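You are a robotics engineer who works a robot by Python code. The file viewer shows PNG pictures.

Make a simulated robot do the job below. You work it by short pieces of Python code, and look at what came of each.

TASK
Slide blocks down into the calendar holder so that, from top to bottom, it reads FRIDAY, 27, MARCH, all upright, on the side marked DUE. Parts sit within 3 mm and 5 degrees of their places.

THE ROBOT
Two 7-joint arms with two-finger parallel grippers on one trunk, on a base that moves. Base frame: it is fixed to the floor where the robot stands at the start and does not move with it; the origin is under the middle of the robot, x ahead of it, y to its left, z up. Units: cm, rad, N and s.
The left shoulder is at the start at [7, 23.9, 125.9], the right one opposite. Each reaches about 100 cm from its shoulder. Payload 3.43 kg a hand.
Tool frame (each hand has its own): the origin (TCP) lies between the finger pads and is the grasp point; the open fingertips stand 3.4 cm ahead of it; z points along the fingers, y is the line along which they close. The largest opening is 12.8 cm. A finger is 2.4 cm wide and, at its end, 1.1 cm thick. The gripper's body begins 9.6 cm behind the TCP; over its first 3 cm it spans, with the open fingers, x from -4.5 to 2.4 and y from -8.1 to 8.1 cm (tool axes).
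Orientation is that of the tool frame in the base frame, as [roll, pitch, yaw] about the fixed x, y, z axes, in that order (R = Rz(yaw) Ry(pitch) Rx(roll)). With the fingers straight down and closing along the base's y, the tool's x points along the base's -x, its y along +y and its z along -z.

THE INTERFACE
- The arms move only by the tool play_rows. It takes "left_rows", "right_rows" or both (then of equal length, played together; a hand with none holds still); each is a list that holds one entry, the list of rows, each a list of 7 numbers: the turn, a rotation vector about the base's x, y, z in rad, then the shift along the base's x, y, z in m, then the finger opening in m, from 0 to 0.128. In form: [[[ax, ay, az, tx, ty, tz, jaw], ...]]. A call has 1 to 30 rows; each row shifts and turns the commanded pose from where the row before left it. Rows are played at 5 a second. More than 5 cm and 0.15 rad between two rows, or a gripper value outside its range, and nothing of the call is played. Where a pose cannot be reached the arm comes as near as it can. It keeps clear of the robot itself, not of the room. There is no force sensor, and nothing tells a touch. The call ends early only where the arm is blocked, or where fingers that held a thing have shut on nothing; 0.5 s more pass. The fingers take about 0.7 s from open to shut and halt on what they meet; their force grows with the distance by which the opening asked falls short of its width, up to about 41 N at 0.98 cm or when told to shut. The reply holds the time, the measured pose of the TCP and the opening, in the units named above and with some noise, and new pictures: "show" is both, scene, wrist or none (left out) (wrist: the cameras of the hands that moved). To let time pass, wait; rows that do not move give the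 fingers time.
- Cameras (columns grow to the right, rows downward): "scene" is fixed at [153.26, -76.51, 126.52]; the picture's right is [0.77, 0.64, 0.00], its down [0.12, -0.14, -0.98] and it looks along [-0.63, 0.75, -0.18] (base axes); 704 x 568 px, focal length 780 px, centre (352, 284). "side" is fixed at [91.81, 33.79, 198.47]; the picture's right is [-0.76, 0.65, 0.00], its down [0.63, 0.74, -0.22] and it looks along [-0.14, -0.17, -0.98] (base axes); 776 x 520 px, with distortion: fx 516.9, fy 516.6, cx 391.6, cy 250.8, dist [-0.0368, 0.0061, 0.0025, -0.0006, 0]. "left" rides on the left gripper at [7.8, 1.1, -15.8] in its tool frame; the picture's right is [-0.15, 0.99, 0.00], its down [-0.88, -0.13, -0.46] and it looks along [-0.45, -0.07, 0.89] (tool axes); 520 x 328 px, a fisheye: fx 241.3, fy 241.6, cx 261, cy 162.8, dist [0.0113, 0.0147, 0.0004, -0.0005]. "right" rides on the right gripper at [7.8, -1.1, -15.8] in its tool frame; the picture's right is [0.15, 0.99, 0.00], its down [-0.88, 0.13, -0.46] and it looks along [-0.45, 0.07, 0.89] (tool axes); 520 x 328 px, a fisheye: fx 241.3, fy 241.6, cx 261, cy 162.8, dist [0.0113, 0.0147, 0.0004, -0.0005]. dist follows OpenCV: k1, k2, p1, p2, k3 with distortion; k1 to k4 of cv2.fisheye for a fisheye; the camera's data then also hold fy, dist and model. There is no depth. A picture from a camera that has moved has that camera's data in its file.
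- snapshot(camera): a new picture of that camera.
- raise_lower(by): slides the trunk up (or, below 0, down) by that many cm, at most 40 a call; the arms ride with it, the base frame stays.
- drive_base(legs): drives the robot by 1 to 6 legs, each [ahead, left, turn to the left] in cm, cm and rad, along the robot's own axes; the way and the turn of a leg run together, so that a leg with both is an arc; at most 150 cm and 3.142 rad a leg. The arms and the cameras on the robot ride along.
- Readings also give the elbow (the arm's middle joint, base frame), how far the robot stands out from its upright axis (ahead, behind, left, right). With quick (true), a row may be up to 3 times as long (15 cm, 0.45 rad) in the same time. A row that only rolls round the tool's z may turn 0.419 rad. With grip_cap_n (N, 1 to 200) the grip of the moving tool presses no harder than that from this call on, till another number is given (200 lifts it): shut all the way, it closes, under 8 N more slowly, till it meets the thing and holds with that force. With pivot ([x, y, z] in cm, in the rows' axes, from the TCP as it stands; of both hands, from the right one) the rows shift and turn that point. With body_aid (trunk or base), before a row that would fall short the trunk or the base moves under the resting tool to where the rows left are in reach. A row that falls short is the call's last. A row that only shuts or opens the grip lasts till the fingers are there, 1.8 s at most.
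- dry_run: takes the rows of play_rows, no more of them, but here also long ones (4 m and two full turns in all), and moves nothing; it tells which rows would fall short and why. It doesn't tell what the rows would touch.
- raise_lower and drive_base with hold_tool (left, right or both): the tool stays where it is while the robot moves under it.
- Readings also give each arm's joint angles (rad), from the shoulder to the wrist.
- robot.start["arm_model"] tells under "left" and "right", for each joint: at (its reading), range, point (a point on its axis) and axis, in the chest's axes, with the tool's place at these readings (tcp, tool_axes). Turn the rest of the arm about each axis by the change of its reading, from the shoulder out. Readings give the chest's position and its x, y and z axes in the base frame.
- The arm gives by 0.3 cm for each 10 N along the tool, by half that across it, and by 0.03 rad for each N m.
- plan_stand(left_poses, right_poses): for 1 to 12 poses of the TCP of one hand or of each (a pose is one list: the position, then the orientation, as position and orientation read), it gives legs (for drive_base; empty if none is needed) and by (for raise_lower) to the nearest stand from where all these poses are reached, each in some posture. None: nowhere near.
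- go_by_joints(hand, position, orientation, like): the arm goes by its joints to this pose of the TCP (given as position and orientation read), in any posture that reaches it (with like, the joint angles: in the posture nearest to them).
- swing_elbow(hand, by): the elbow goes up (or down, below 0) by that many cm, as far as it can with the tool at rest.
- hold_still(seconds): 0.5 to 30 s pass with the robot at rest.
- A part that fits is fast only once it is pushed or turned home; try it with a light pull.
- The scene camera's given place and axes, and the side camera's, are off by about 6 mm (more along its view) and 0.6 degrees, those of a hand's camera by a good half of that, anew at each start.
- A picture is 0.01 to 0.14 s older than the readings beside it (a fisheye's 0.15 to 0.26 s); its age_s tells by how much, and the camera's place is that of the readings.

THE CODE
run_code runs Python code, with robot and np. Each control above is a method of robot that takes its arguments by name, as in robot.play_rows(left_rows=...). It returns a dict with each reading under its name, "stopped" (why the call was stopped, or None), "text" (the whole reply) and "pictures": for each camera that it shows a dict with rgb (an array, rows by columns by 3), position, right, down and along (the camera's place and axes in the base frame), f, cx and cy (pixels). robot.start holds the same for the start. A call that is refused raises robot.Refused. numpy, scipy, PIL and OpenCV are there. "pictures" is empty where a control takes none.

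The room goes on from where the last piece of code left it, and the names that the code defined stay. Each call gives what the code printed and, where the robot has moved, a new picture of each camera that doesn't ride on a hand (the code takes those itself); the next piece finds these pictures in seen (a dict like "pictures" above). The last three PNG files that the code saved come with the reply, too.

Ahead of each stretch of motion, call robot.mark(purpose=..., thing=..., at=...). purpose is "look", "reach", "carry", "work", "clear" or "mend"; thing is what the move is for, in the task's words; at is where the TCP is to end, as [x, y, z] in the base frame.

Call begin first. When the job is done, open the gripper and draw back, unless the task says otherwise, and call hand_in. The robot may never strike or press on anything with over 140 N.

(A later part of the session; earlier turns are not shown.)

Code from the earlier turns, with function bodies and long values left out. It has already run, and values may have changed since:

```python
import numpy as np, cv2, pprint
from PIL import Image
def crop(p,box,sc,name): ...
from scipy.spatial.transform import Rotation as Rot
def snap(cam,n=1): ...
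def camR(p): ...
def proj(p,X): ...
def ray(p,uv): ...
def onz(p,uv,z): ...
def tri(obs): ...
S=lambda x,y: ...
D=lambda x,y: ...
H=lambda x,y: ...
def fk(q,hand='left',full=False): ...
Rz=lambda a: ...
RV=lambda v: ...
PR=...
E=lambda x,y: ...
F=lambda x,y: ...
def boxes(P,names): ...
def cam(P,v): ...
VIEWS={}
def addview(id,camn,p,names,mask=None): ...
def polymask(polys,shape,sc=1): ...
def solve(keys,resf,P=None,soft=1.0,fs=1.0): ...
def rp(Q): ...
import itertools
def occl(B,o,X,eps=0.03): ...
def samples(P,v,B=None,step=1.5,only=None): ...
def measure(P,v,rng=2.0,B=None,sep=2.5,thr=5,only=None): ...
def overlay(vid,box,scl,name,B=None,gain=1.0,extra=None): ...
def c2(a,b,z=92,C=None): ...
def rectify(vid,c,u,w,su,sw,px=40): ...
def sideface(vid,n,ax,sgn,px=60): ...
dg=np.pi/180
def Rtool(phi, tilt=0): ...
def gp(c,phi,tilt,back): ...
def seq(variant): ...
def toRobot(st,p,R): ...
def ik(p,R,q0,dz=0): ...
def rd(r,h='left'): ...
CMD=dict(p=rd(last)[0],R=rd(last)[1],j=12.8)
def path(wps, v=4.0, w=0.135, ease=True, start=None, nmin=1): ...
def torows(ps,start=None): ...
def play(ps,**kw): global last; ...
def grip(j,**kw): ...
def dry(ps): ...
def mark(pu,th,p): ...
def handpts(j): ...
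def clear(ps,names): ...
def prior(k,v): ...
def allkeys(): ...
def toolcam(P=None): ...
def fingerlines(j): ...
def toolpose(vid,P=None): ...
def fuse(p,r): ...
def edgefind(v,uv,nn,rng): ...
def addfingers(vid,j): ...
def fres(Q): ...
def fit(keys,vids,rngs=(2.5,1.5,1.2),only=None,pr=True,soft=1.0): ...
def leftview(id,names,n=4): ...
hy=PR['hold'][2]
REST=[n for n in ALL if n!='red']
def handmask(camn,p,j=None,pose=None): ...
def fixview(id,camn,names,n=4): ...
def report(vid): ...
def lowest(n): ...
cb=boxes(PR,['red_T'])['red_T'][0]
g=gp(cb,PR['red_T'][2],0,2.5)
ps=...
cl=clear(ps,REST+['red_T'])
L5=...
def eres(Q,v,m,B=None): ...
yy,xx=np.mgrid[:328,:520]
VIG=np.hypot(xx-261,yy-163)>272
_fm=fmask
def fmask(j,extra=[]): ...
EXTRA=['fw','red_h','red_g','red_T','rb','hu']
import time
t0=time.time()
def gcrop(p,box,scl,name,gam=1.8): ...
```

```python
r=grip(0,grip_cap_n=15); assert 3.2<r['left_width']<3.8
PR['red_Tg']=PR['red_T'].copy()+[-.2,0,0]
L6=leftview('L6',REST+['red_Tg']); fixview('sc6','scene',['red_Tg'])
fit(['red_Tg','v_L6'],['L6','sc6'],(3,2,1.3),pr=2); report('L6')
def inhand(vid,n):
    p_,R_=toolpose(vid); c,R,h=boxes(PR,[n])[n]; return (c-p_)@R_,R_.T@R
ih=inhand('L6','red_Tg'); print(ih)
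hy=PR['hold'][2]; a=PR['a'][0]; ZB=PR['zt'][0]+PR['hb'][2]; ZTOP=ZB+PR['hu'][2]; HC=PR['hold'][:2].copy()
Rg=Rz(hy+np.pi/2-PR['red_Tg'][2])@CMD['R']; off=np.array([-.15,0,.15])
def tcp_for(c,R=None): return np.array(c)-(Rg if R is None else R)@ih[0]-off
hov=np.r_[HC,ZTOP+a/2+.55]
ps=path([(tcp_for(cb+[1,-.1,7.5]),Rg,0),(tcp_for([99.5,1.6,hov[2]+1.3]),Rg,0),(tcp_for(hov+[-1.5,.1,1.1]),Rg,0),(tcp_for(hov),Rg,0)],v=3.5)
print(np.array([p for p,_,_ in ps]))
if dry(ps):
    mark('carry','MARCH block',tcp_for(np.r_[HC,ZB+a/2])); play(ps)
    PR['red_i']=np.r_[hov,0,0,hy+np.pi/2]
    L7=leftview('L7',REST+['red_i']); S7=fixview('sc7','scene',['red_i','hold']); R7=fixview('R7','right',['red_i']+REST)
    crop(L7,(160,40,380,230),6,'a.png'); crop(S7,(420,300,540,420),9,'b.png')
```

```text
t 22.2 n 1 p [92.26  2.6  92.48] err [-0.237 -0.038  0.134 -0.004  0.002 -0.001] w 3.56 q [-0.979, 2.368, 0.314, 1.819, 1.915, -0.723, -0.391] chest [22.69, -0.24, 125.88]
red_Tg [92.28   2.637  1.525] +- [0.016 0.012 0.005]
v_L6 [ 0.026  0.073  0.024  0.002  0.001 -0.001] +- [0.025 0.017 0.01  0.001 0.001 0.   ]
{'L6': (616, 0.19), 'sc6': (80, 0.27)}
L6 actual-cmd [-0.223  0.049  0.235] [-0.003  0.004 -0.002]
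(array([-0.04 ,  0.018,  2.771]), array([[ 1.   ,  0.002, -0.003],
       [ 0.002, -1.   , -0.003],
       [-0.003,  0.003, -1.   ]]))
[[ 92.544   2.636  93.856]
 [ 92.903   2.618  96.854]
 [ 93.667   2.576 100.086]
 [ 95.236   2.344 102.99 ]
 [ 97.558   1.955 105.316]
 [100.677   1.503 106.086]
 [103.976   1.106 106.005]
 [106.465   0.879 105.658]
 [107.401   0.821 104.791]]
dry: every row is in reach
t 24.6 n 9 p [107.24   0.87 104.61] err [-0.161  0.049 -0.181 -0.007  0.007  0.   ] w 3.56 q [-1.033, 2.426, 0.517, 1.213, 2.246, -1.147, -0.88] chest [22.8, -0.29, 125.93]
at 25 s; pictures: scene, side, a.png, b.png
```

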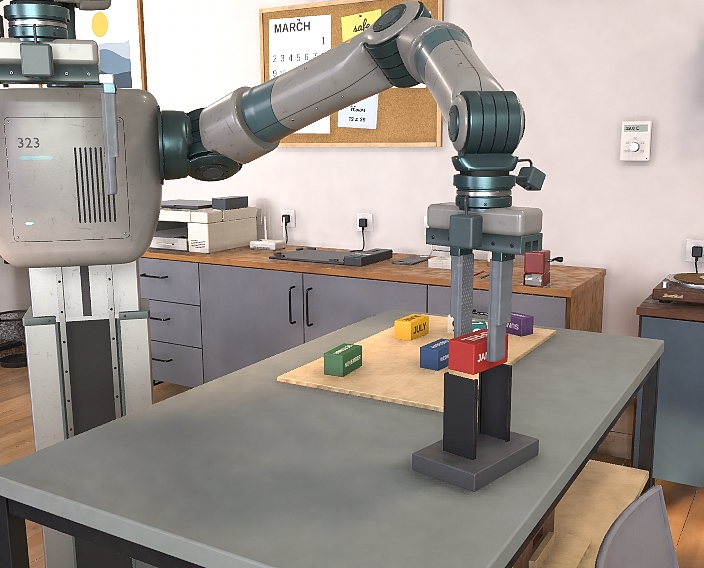

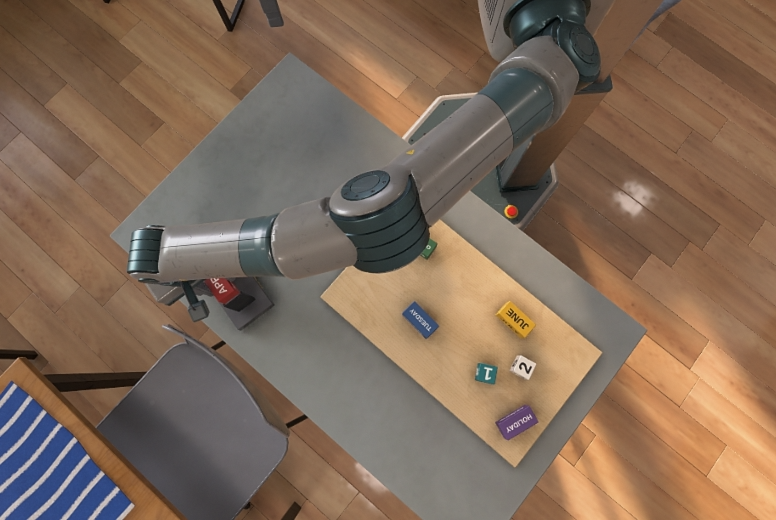

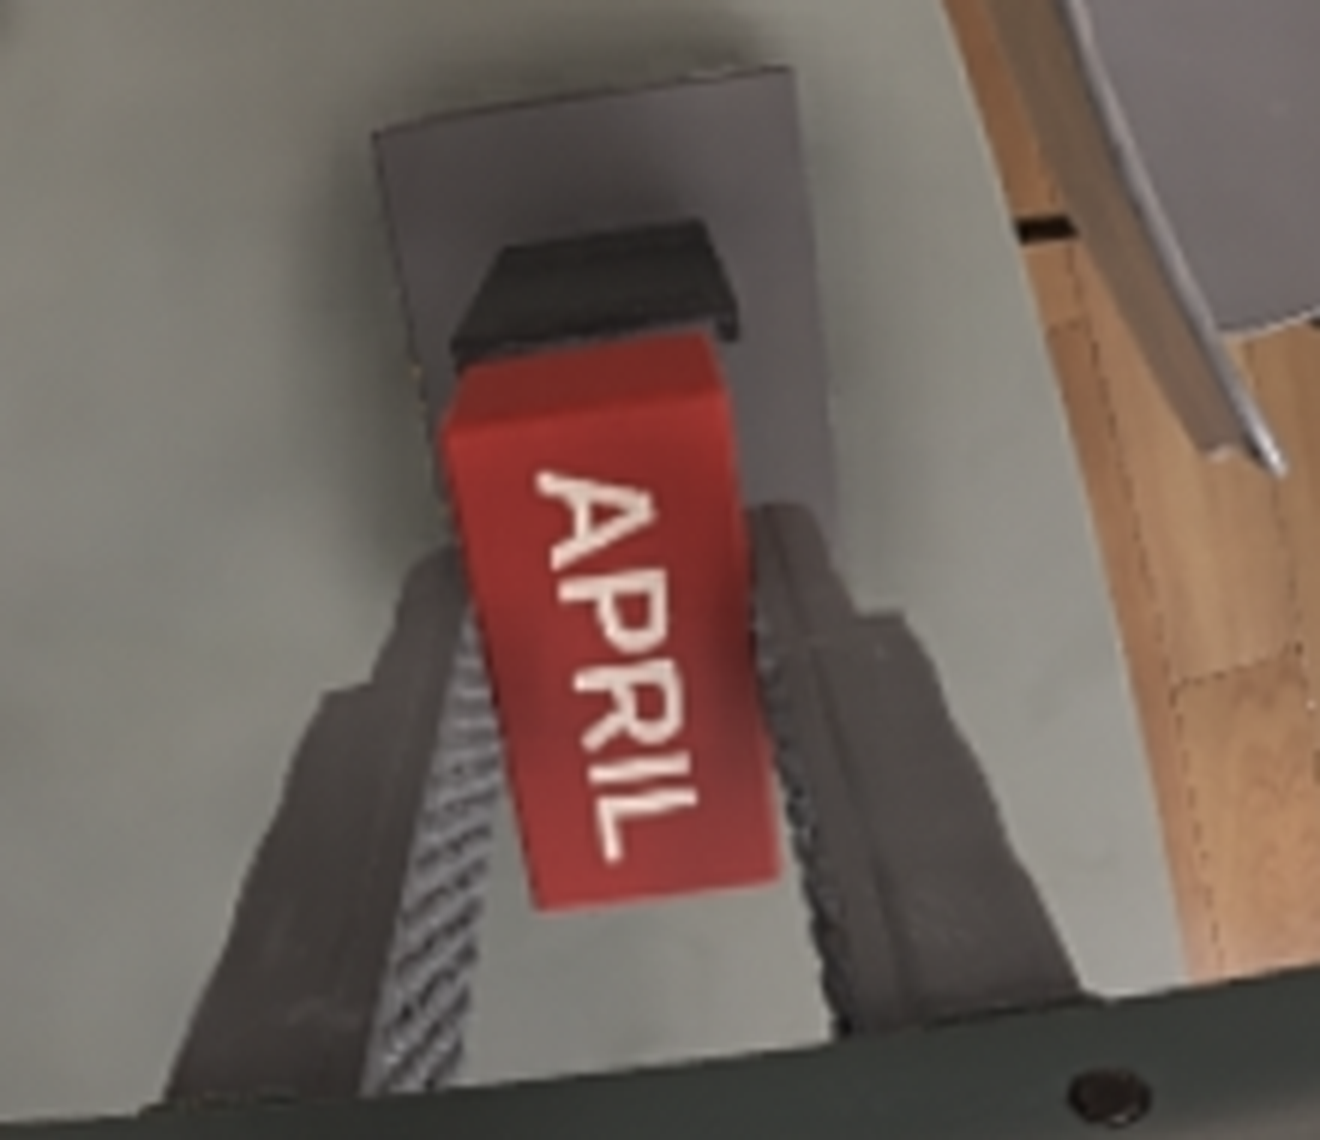

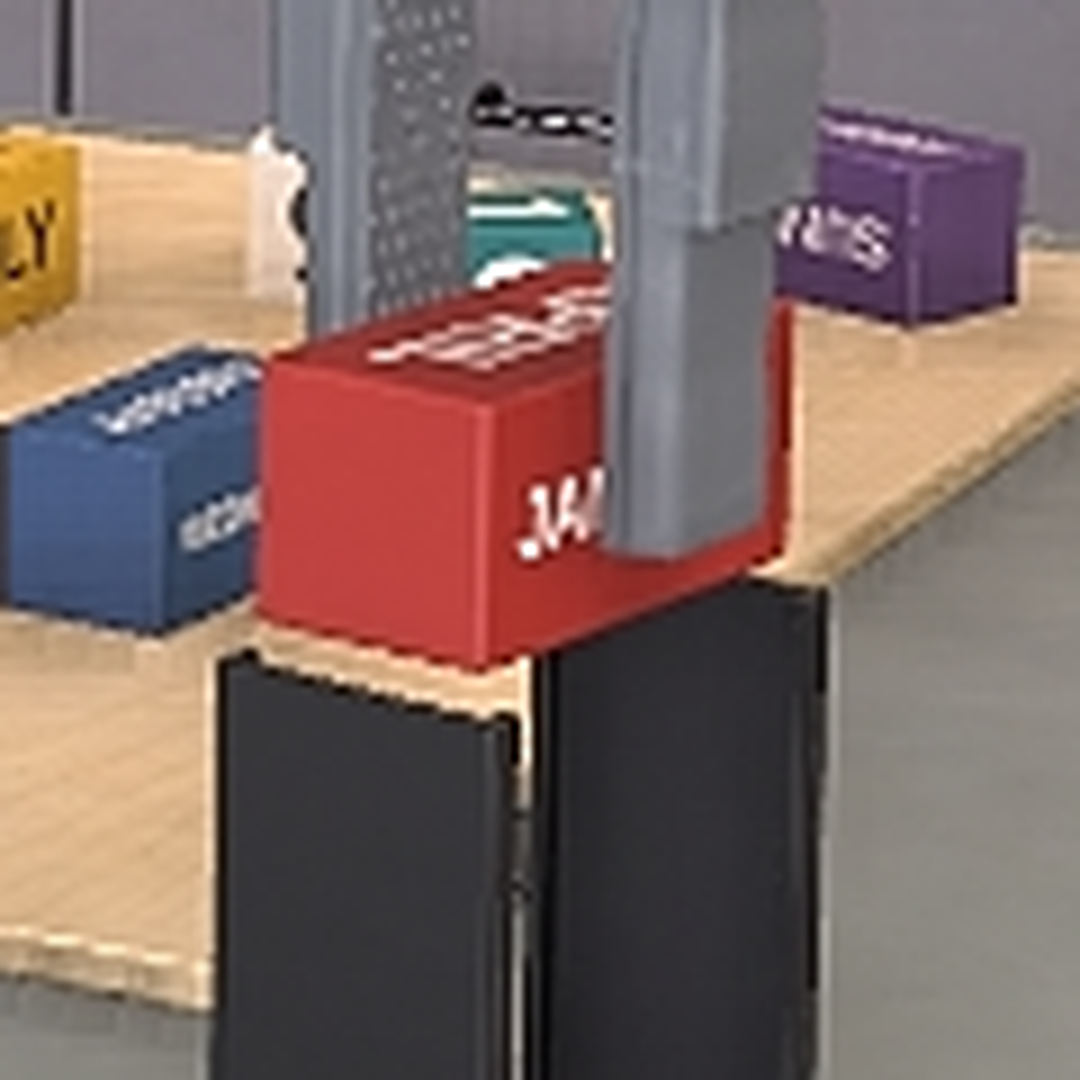

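```python
PR['red_i'][2]-=.25
def relhold(n,hn='hold'):
    c,R,h=boxes(PR,[n])[n]; Rh=Rz(PR[hn][2]); o=np.r_[PR[hn][:2],PR['zt'][0]+PR['hb'][2]]
    X=np.array([(c+R@(h*s_)-o)@Rh for s_ in itertools.product((-1,1),repeat=3)]); X=X[np.argsort(X[:,2])[:4]]
    Rr=Rh.T@R; Rr=Rr@np.round(Rr).T
    print(n,'bottom centre in holder',X.mean(0),'over top',round(X[:,2].mean()-PR['hu'][2],2),'rot',Rot.from_matrix(Rr).as_rotvec()); return X.mean(0),Rot.from_matrix(Rr).as_rotvec()
fit(['red_i','v_L7','v_R7'],['L7','sc7','R7'],(3,2,1.3),pr=2); report('L7'); relhold('red_i'); print(inhand('L7','red_i'))
EXTRA=['fw','red_h','red_g','red_T','rb','hu','red_Tg','red_i']
M=fit(allkeys()+EXTRA,list(VIEWS),(1.3,),pr=['c_left','fw','zt','tb','a','L','rb','hu','hb','hold','red_i','v_L7'])
report('L7'); relhold('red_i'); print(inhand('L7','red_i'),inhand('L6','red_Tg'))
overlay('L7',(210,40,310,130),12,'a.png',gain=1.5); overlay('sc7',(430,320,530,400),12,'b.png',gain=1.3); overlay('R7',(385,140,485,250),9,'c.png')
```

```text
red_i [107.161   0.863 102.051   0.002  -0.004   1.522] +- [0.019 0.025 0.02  0.01  0.01  0.005]
v_L7 [ 0.074  0.001  0.159  0.001  0.005 -0.001] +- [0.027 0.038 0.031 0.001 0.001 0.001]
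v_R7 [ 0.041 -0.012 -0.035 -0.001  0.    -0.003] +- [0.054 0.055 0.055 0.001 0.001 0.001]
{'L7': (334, 0.16), 'sc7': (450, 0.23), 'R7': (360, 0.26)}
L7 actual-cmd [-0.201  0.091  0.049] [-0.004  0.011  0.   ]
red_i bottom centre in holder [-0.107  0.085 10.016] over top 0.43 rot [ 0.004 -0.002 -0.001]
(array([-0.039, -0.005,  2.789]), array([[ 1.   ,  0.004, -0.008],
       [ 0.004, -1.   , -0.013],
       [-0.008,  0.013, -1.   ]]))
c_left [-0.134  0.178 -0.454 -0.001 -0.004  0.005] +- [0.02  0.023 0.056 0.001 0.001 0.001]
v_L7 [ 0.027 -0.017  0.128  0.001  0.004 -0.001] +- [0.041 0.042 0.038 0.001 0.001 0.001]
zt [88.023] +- [0.046]
tb [0.794] +- [0.018]
a [3.588] +- [0.013]
L [7.188] +- [0.017]
hb [ 8.974 13.933  2.238] +- [0.023 0.029 0.015]
hold [107.236   0.793  -0.049] +- [0.038 0.034 0.001]
fw [0.075] +- [0.017]
rb [0.146 0.231 0.1   0.217] +- [0.024 0.029 0.098 0.076]
hu [4.262 7.951 9.576 0.293 0.676] +- [0.013 0.018 0.025 0.012 0.009]
red_i [107.13    0.862 102.057   0.     -0.003   1.523] +- [0.041 0.04  0.052 0.009 0.01  0.005]
{'sc0': (1178, 0.22), 'sd0': (747, 0.15), 'L0': (247, 0.17), 'R0': (364, 0.18), 'L1': (283, 0.18), 'R1': (404, 0.23), 'L2': (1067, 0.15), 'L3': (782, 0.2), 'L4': (261, 0.15), 'sc4': (456, 0.22), 'sd4': (104, 0.09), 'L4b': (396, 0.17), 'sc4b': (101, 0.21), 'sd4b': (45, 0.06), 'L5': (651, 0.19), 'sc5': (459, 0.24), 'L6': (613, 0.16), 'sc6': (80, 0.25), 'L7': (336, 0.14), 'sc7': (449, 0.21), 'R7': (362, 0.23)}
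L7 actual-cmd [-0.232  0.07   0.018] [-0.004  0.01   0.   ]
red_i bottom centre in holder [-0.106  0.068 10.002] over top 0.43 rot [ 0.002 -0.002  0.001]
(array([-0.018, -0.008,  2.753]), array([[ 1.   ,  0.003, -0.007],
       [ 0.003, -1.   , -0.012],
       [-0.007,  0.012, -1.   ]])) (array([-0.017,  0.008,  2.736]), array([[ 1.   ,  0.004, -0.004],
       [ 0.004, -1.   , -0.003],
       [-0.004,  0.003, -1.   ]]))
at 25 s; pictures: a.png, b.png, c.png
```

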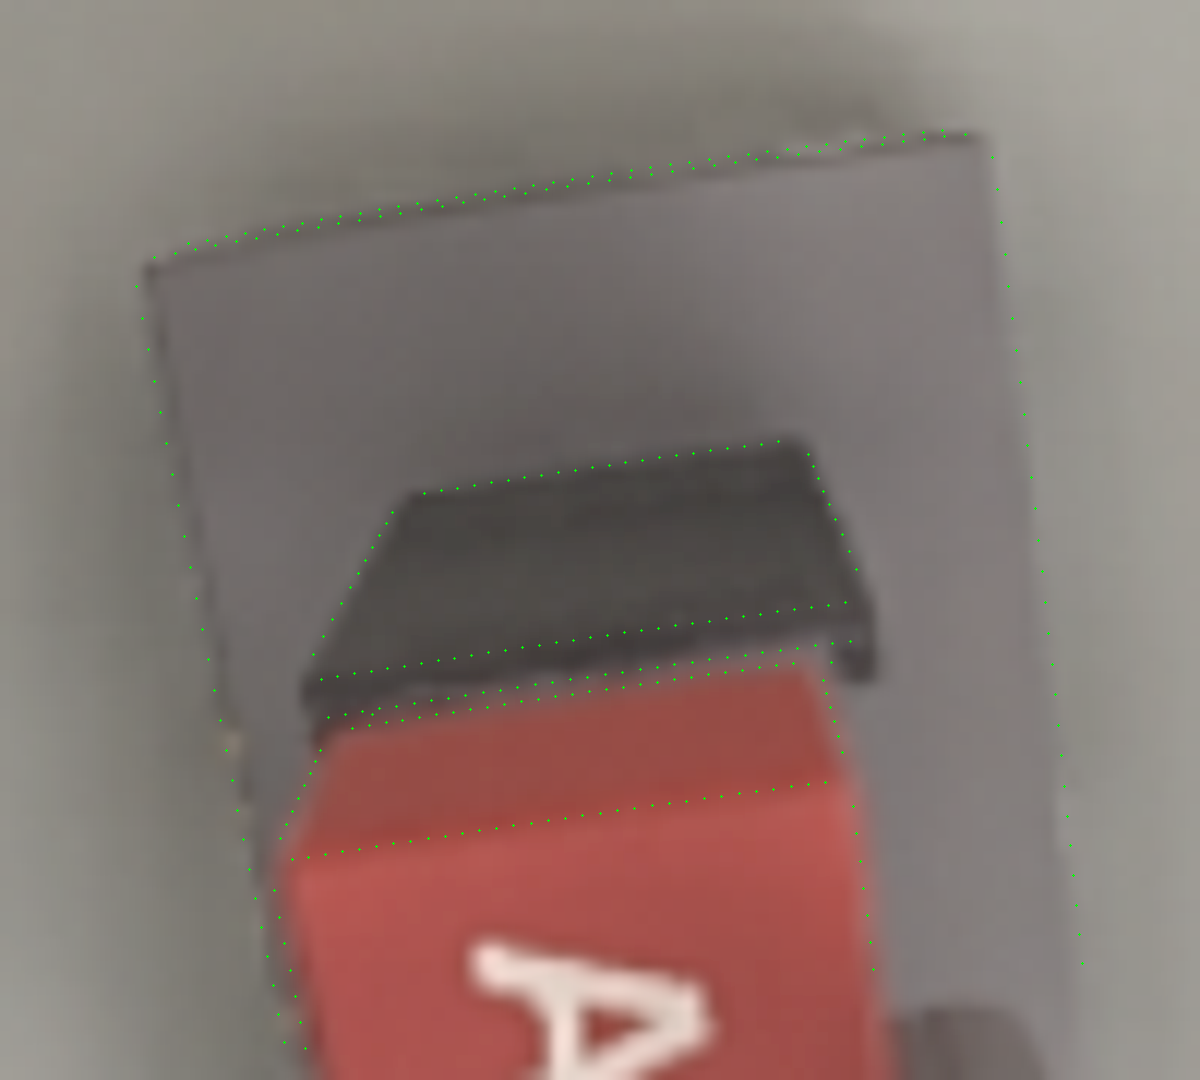

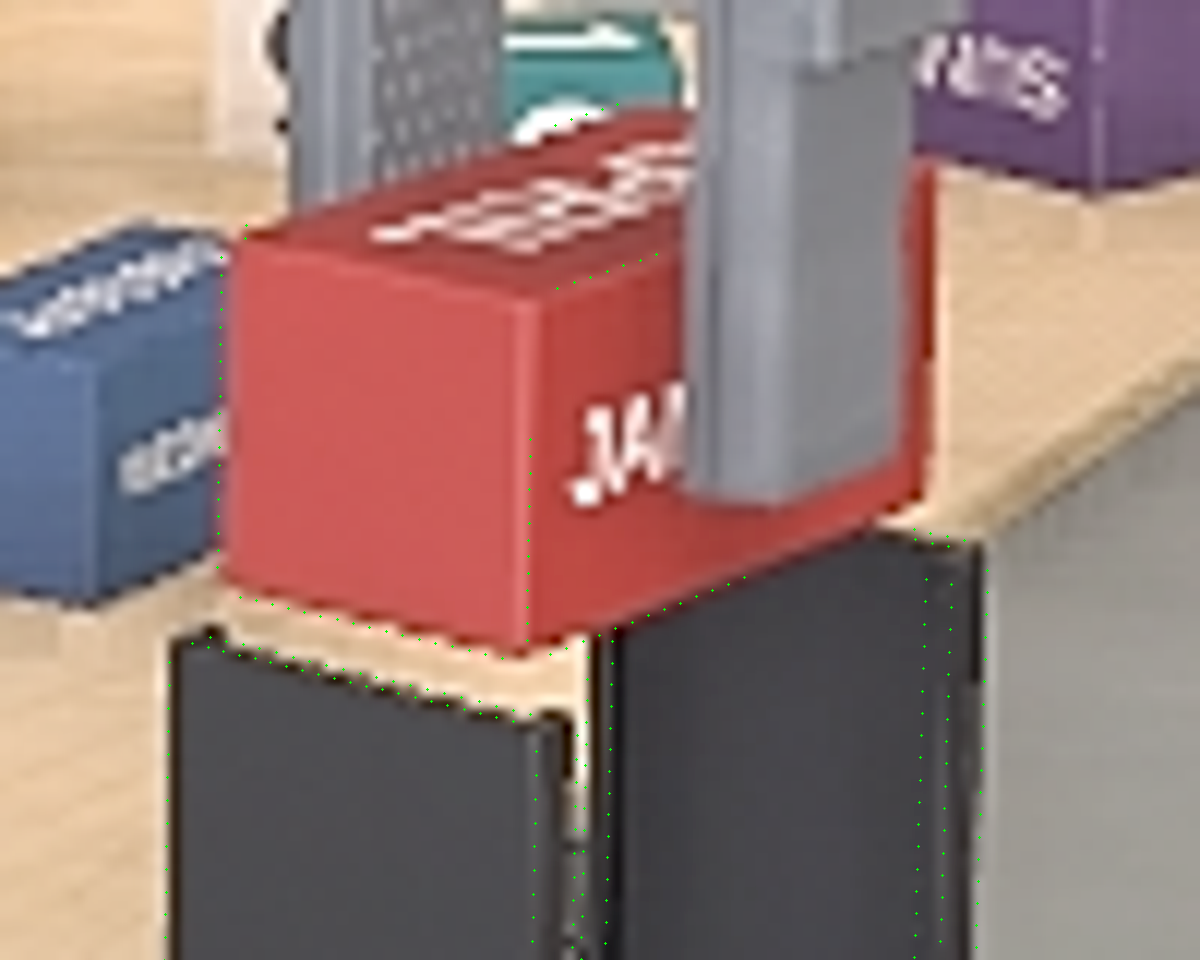

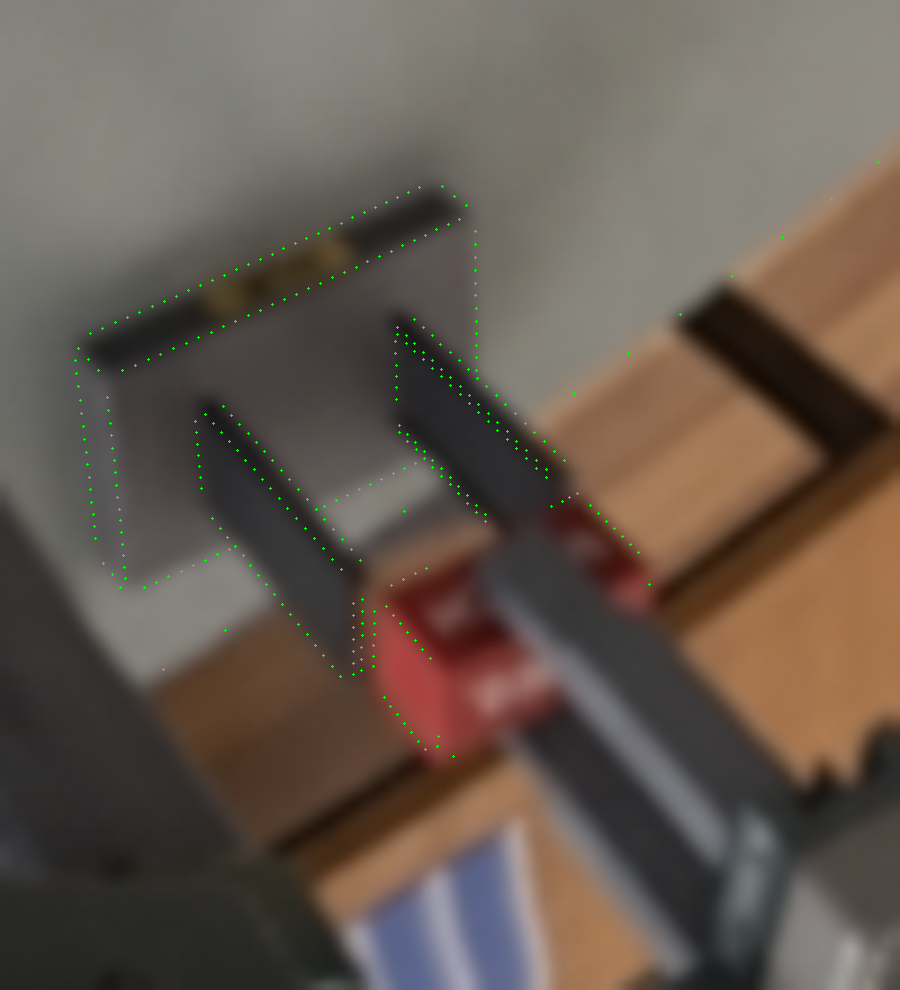

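```python
R_=RV([0.001,-0.006,0])@CMD['R']; p0=CMD['p']+[.08,-.05,0]
ps=[(p0+[0,0,-z],R_,0) for z in(.1,.25,.5,.8,1.1)]
play(ps)
def checkin(tag,n,prev,dp,others=(),show=True):
    PR[n]=PR[prev].copy(); PR[n][:3]+=dp; o=list(others)
    Lx=leftview('L'+tag,REST+[n]+o); Sx=fixview('sc'+tag,'scene',[n,'hold']+o)
    fit([n,'v_L'+tag],['L'+tag,'sc'+tag],(3,2,1.3),pr=2); report('L'+tag); rh=relhold(n); print('in hand',inhand('L'+tag,n)[0])
    if show: overlay('L'+tag,(170,30,360,220),6,'a.png',gain=1.4); overlay('sc'+tag,(405,310,545,500),6,'b.png',gain=1.2)
    return rh
checkin('8','red_j','red_i',[.1,-.05,-1.05])
```

```text
t 26.0 n 5 p [107.39   0.8  103.64] err [-0.091  0.029 -0.051 -0.007  0.002 -0.001] w 3.56 q [-1.047, 2.426, 0.515, 1.222, 2.234, -1.119, -0.869] chest [22.81, -0.28, 125.93]
red_j [107.284   0.711 101.04   -0.013  -0.002   1.519] +- [0.02  0.024 0.025 0.011 0.011 0.004]
v_L8 [-0.051  0.031  0.084  0.     0.001  0.001] +- [0.027 0.034 0.032 0.001 0.001 0.001]
{'L8': (332, 0.15), 'sc8': (412, 0.21)}
L8 actual-cmd [-0.197 -0.006  0.134] [-0.006  0.003 -0.   ]
red_j bottom centre in holder [ 0.07  -0.092  8.985] over top -0.59 rot [-0.007 -0.01  -0.003]
in hand [-0.04  -0.006  2.785]
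at 26 s; pictures: scene, side, a.png, b.png
```

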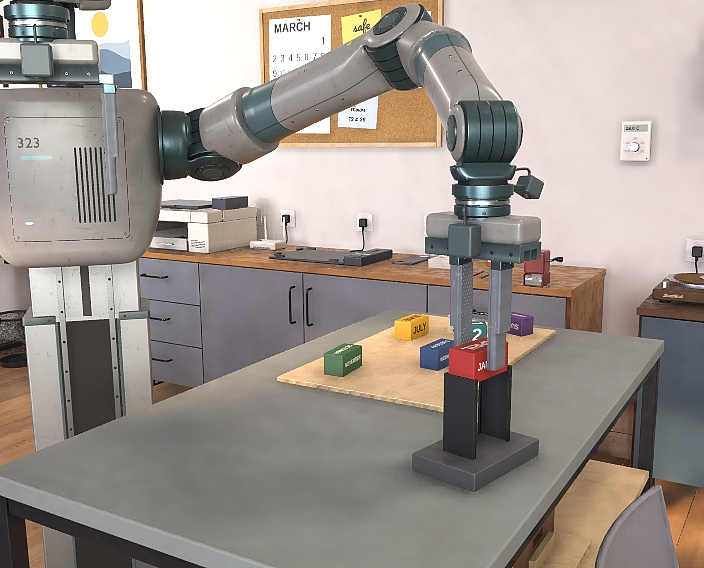

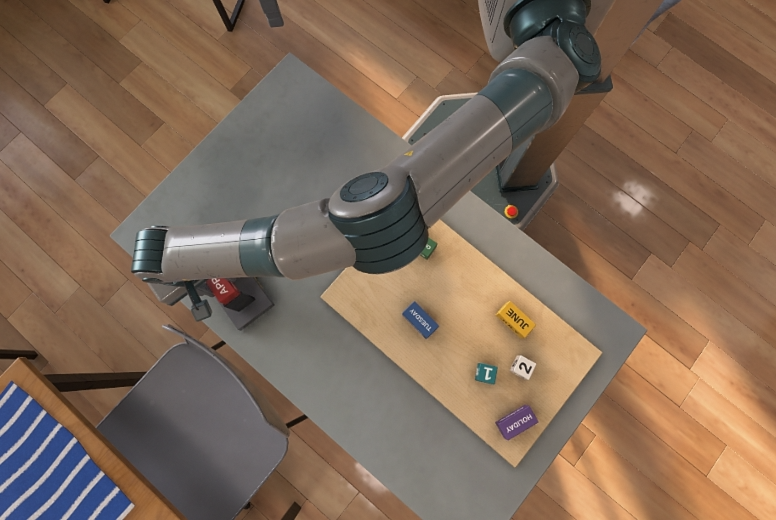

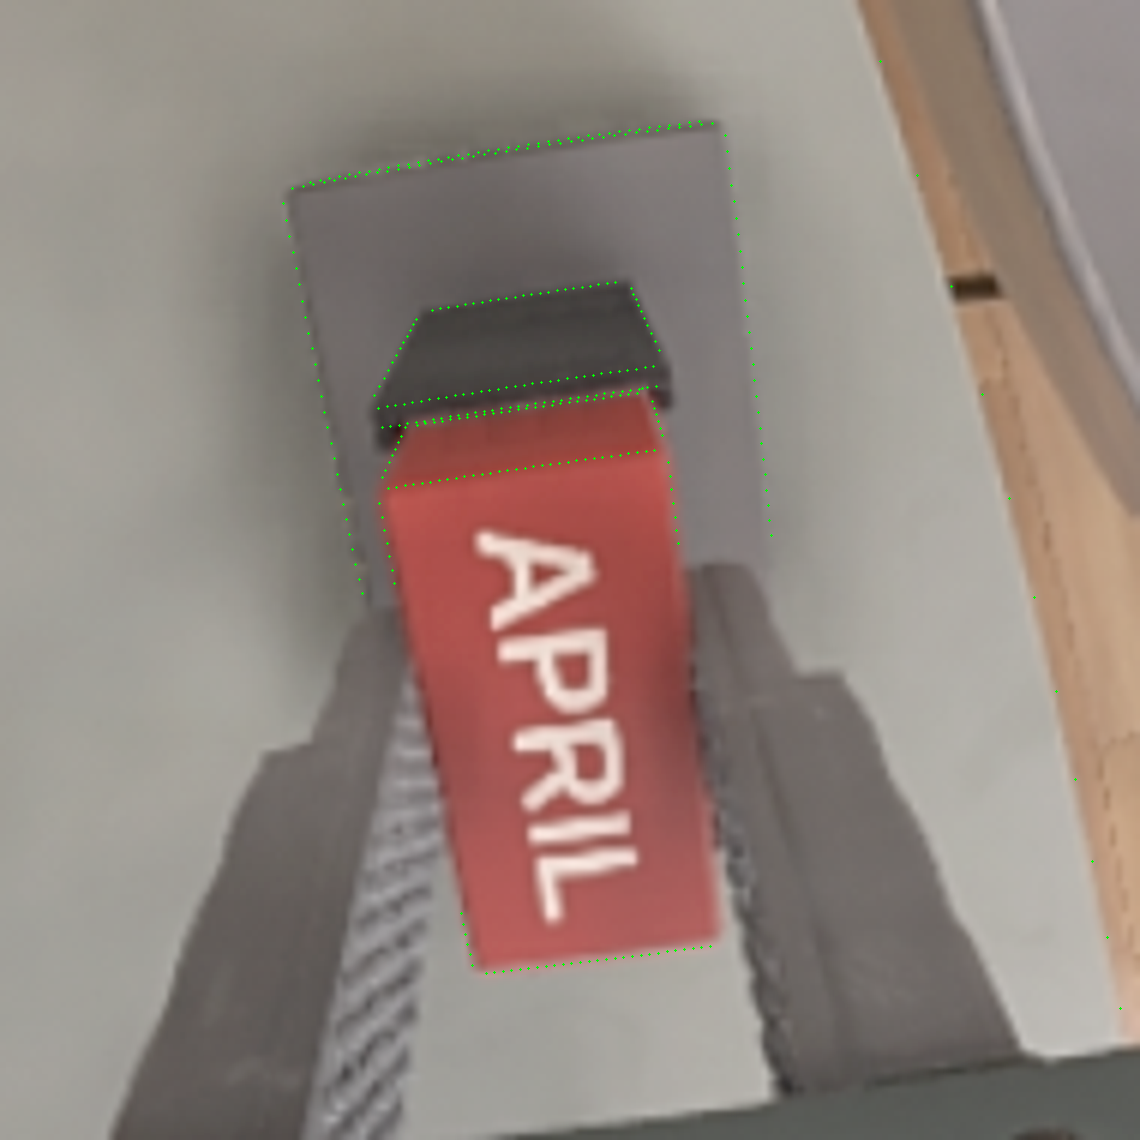

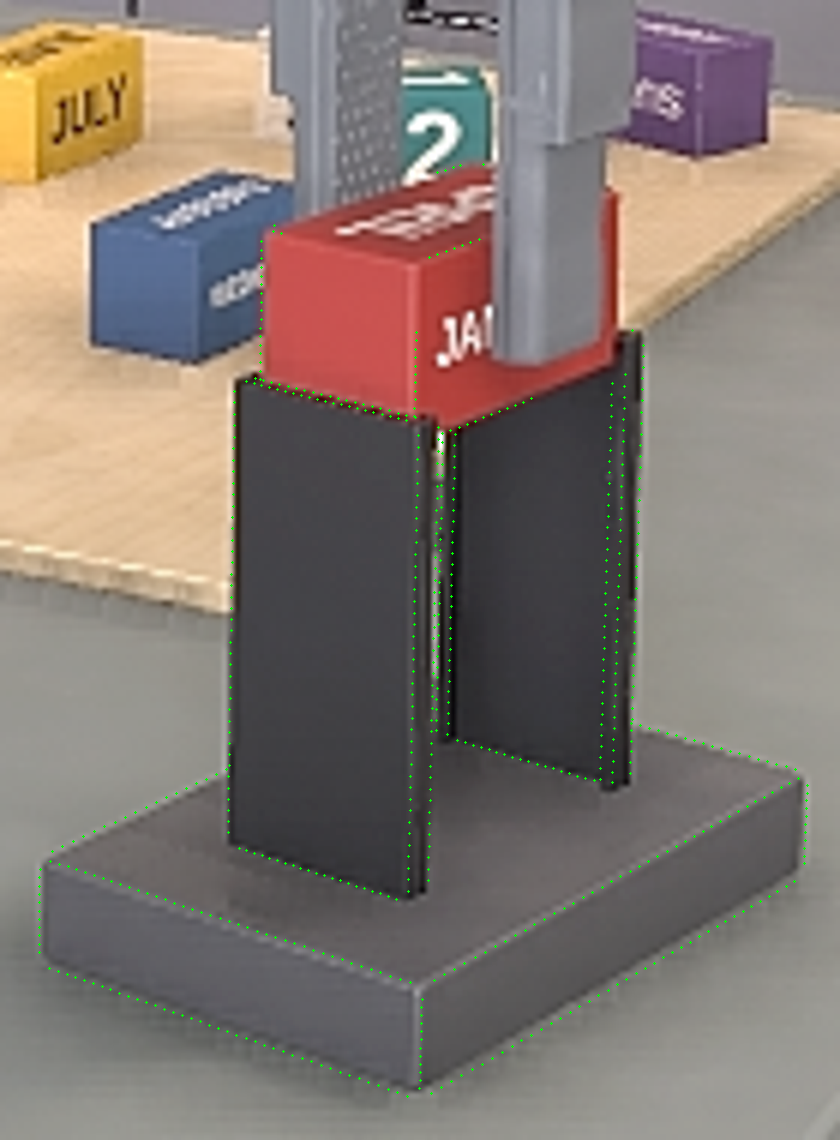

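```python
p0=CMD['p']+[-.04,.05,0]; R_=RV([0.003,0,0.001])@CMD['R']
ps=path([(p0+[0,0,-1],R_,0),(p0+[0,0,-9.0],R_,0)],v=1.2); play(ps)
checkin('9','red_k','red_j',[-.04,.05,-9.0])
```

```text
t 28.2 n 9 p [107.23   0.79  94.85] err [-0.211 -0.031  0.159 -0.003  0.008  0.   ] w 3.56 q [-1.15, 2.545, 0.279, 1.187, 2.489, -0.888, -1.007] chest [22.71, -0.21, 125.86]
red_k [106.9     0.703  91.994   0.035  -0.003   1.516] +- [0.289 0.773 0.178 0.094 0.26  0.157]
v_L9 [ 0.038 -0.018 -0.031 -0.001 -0.     0.   ] +- [0.022 0.022 0.03  0.001 0.001 0.002]
{'L9': (191, 0.15), 'sc9': (340, 0.24)}
L9 actual-cmd [-0.133  0.     0.114] [-0.005  0.008 -0.001]
red_k bottom centre in holder [-0.369 -0.062 -0.06 ] over top -9.64 rot [ 0.024  0.021 -0.006]
in hand [-0.132 -0.398  2.811]
at 28 s; pictures: scene, side, a.png, b.png
```

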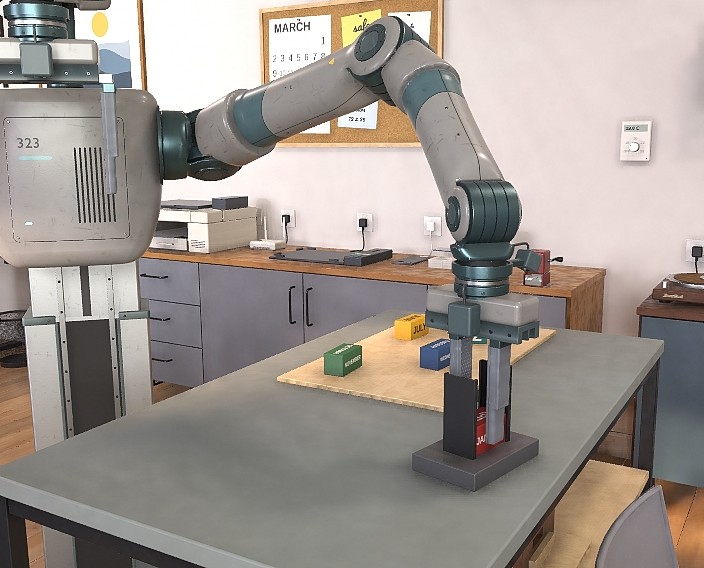

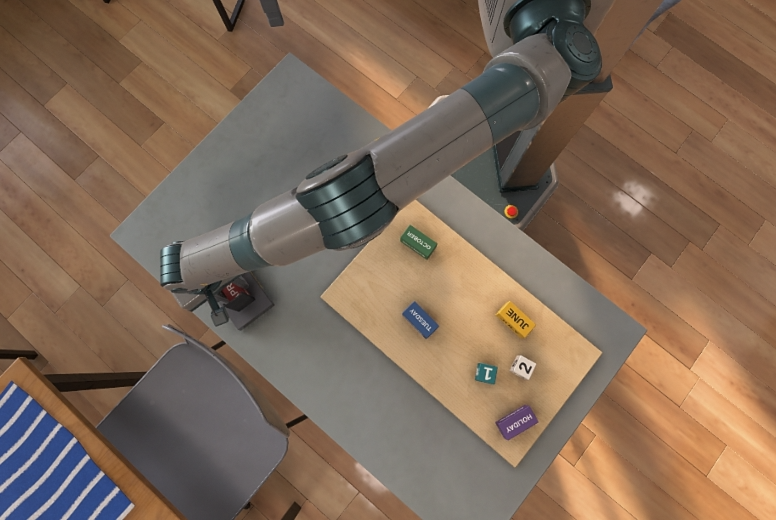

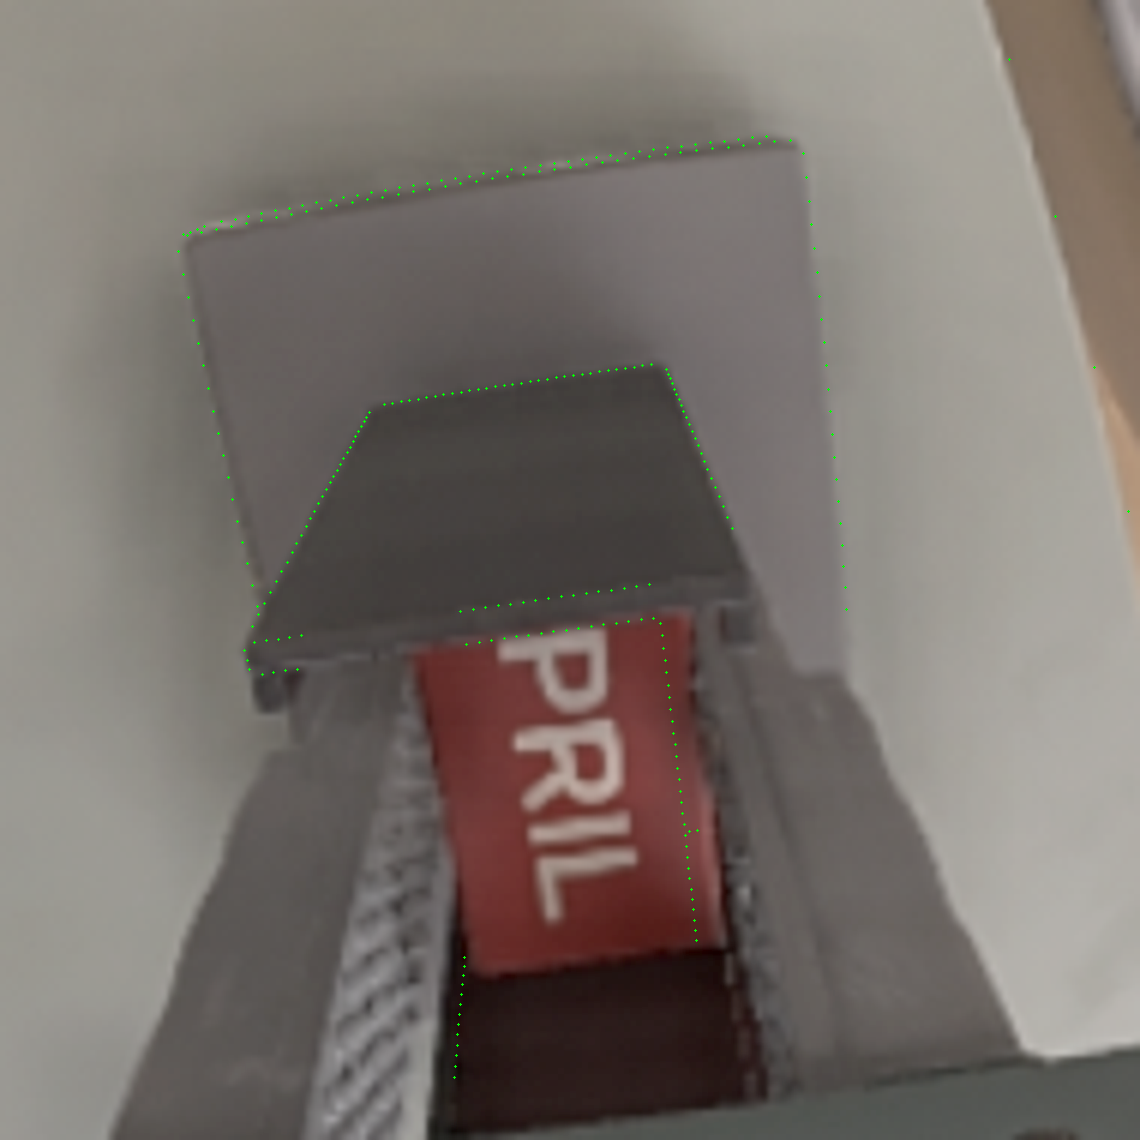

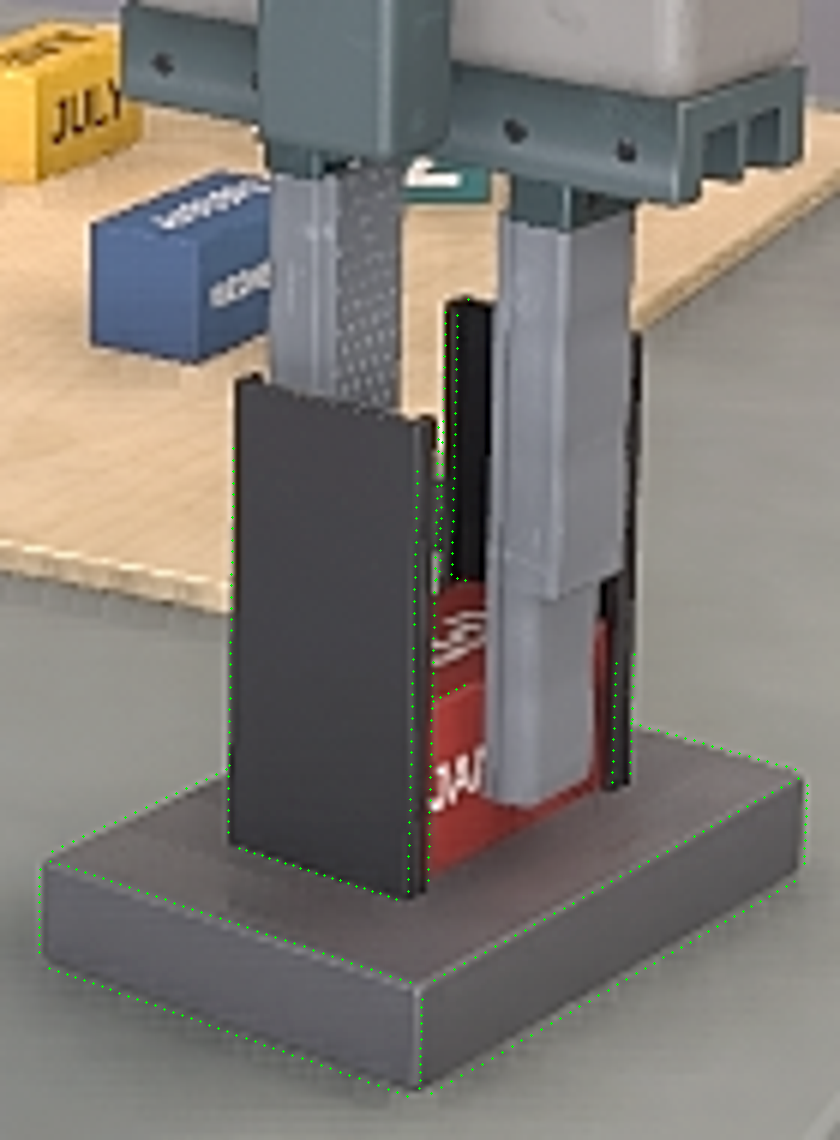

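```python
for k in('L9','sc9'): del VIEWS[k]
del PR['v_L9']
ZB=PR['zt'][0]+PR['hb'][2]; ZTOP=ZB+PR['hu'][2]; a=PR['a'][0]; HC=PR['hold'][:2].copy(); hy=PR['hold'][2]
PR['red_f']=np.r_[HC,ZB+a/2,0,0,hy+np.pi/2]
ct=boxes(PR,['teal'])['teal'][0]; pht=PR['teal'][2]+np.pi; print(ct,pht/dg)
off=np.array([-.17,0,.15])
def G(c,phi,tilt,back,dx=0):
    p,R=gp(c,phi,tilt,back); return p+R[:,0]*dx-off,R
p0=CMD['p'].copy(); R0_=CMD['R'].copy()
up=[(p0+[0,0,5],R0_,6.5),(p0+[0,0,10],R0_,6.5),(p0+[-4,3,13],R0_,6.5)]
st_=dict(p=p0,R=R0_,j=6.2)
ps=path(up+[(*G(ct+[5,-8,0],pht-6*dg,0,12.5),6.8),(*G(ct,pht,0,7.2,.25),6.8)],v=4.5,start=st_)
cl=clear(ps,REST+['red_f'])
if dry(ps) and min(cl.values())>.5:
    mark('clear','MARCH block',p0+[0,0,10]); grip(6.2)
    mark('reach','7 block',G(ct,pht,0,2.6,.25)[0]); play(ps)
    L10=leftview('L10',REST); fixview('sc10','scene',REST+['red_f']); R10=fixview('R10','right',REST+['red_f'])
    fit(['teal','white','purple','v_L10'],['L10','sc0','sd0','L2'],(3,2,1.3),pr=2); report('L10')
    overlay('L10',(0,0,520,328),3,'a.png'); overlay('sc10',(405,350,545,500),6,'b.png',gain=1.2)
    c,R,h=boxes(PR,['hold'])['hbase']
    im1=rectify('R10',c-R[:,0]*1.8+[0,0,6],-R[:,1],R[:,2],12,14,30); im2=sideface('L3','teal',1,-1,92)
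    Image.fromarray(np.hstack([im1,cv2.resize(im2,(420,420))])).save('c.png')
```

```text
[78.768 47.557 90.612] 126.44610242340813
clearance {'hbase': 3.0, 'wall-1': 2.64, 'lip-1-1': 2.28, 'lip-11': 2.48, 'wall1': 2.58, 'lip1-1': 2.22, 'lip11': 2.4, 'white': 4.24, 'teal': 2.37, 'red_f': 1.16}
dry: every row is in reach
t 28.8 n 1 p [107.45   0.81  94.61] err [ 0.009 -0.011 -0.081 -0.     0.002 -0.003] w 6.14 q [-1.147, 2.548, 0.274, 1.194, 2.484, -0.881, -1.0] chest [22.94, -0.39, 125.91]
t 32.9 n 17 p [78.57 47.68 97.69] err [-0.219 -0.078  0.028 -0.005 -0.003 -0.001] w 6.84 q [0.393, 2.192, -1.314, 1.948, 2.025, -0.665, -0.703] chest [22.68, -0.05, 125.88]
teal [78.752 47.568 -0.924] +- [0.015 0.017 0.009]
white [72.221 51.516  0.358] +- [0.012 0.013 0.008]
purple [80.537 58.552 -0.201] +- [0.02  0.017 0.005]
v_L10 [ 0.09   0.041 -0.037 -0.003 -0.002  0.002] +- [0.032 0.033 0.021 0.001 0.001 0.001]
{'L10': (576, 0.19), 'sc0': (1180, 0.21), 'sd0': (793, 0.18), 'L2': (1070, 0.15)}
L10 actual-cmd [-0.062 -0.09   0.048] [-0.008 -0.004  0.   ]
at 33 s; pictures: scene, side, a.png, b.png, c.png
```

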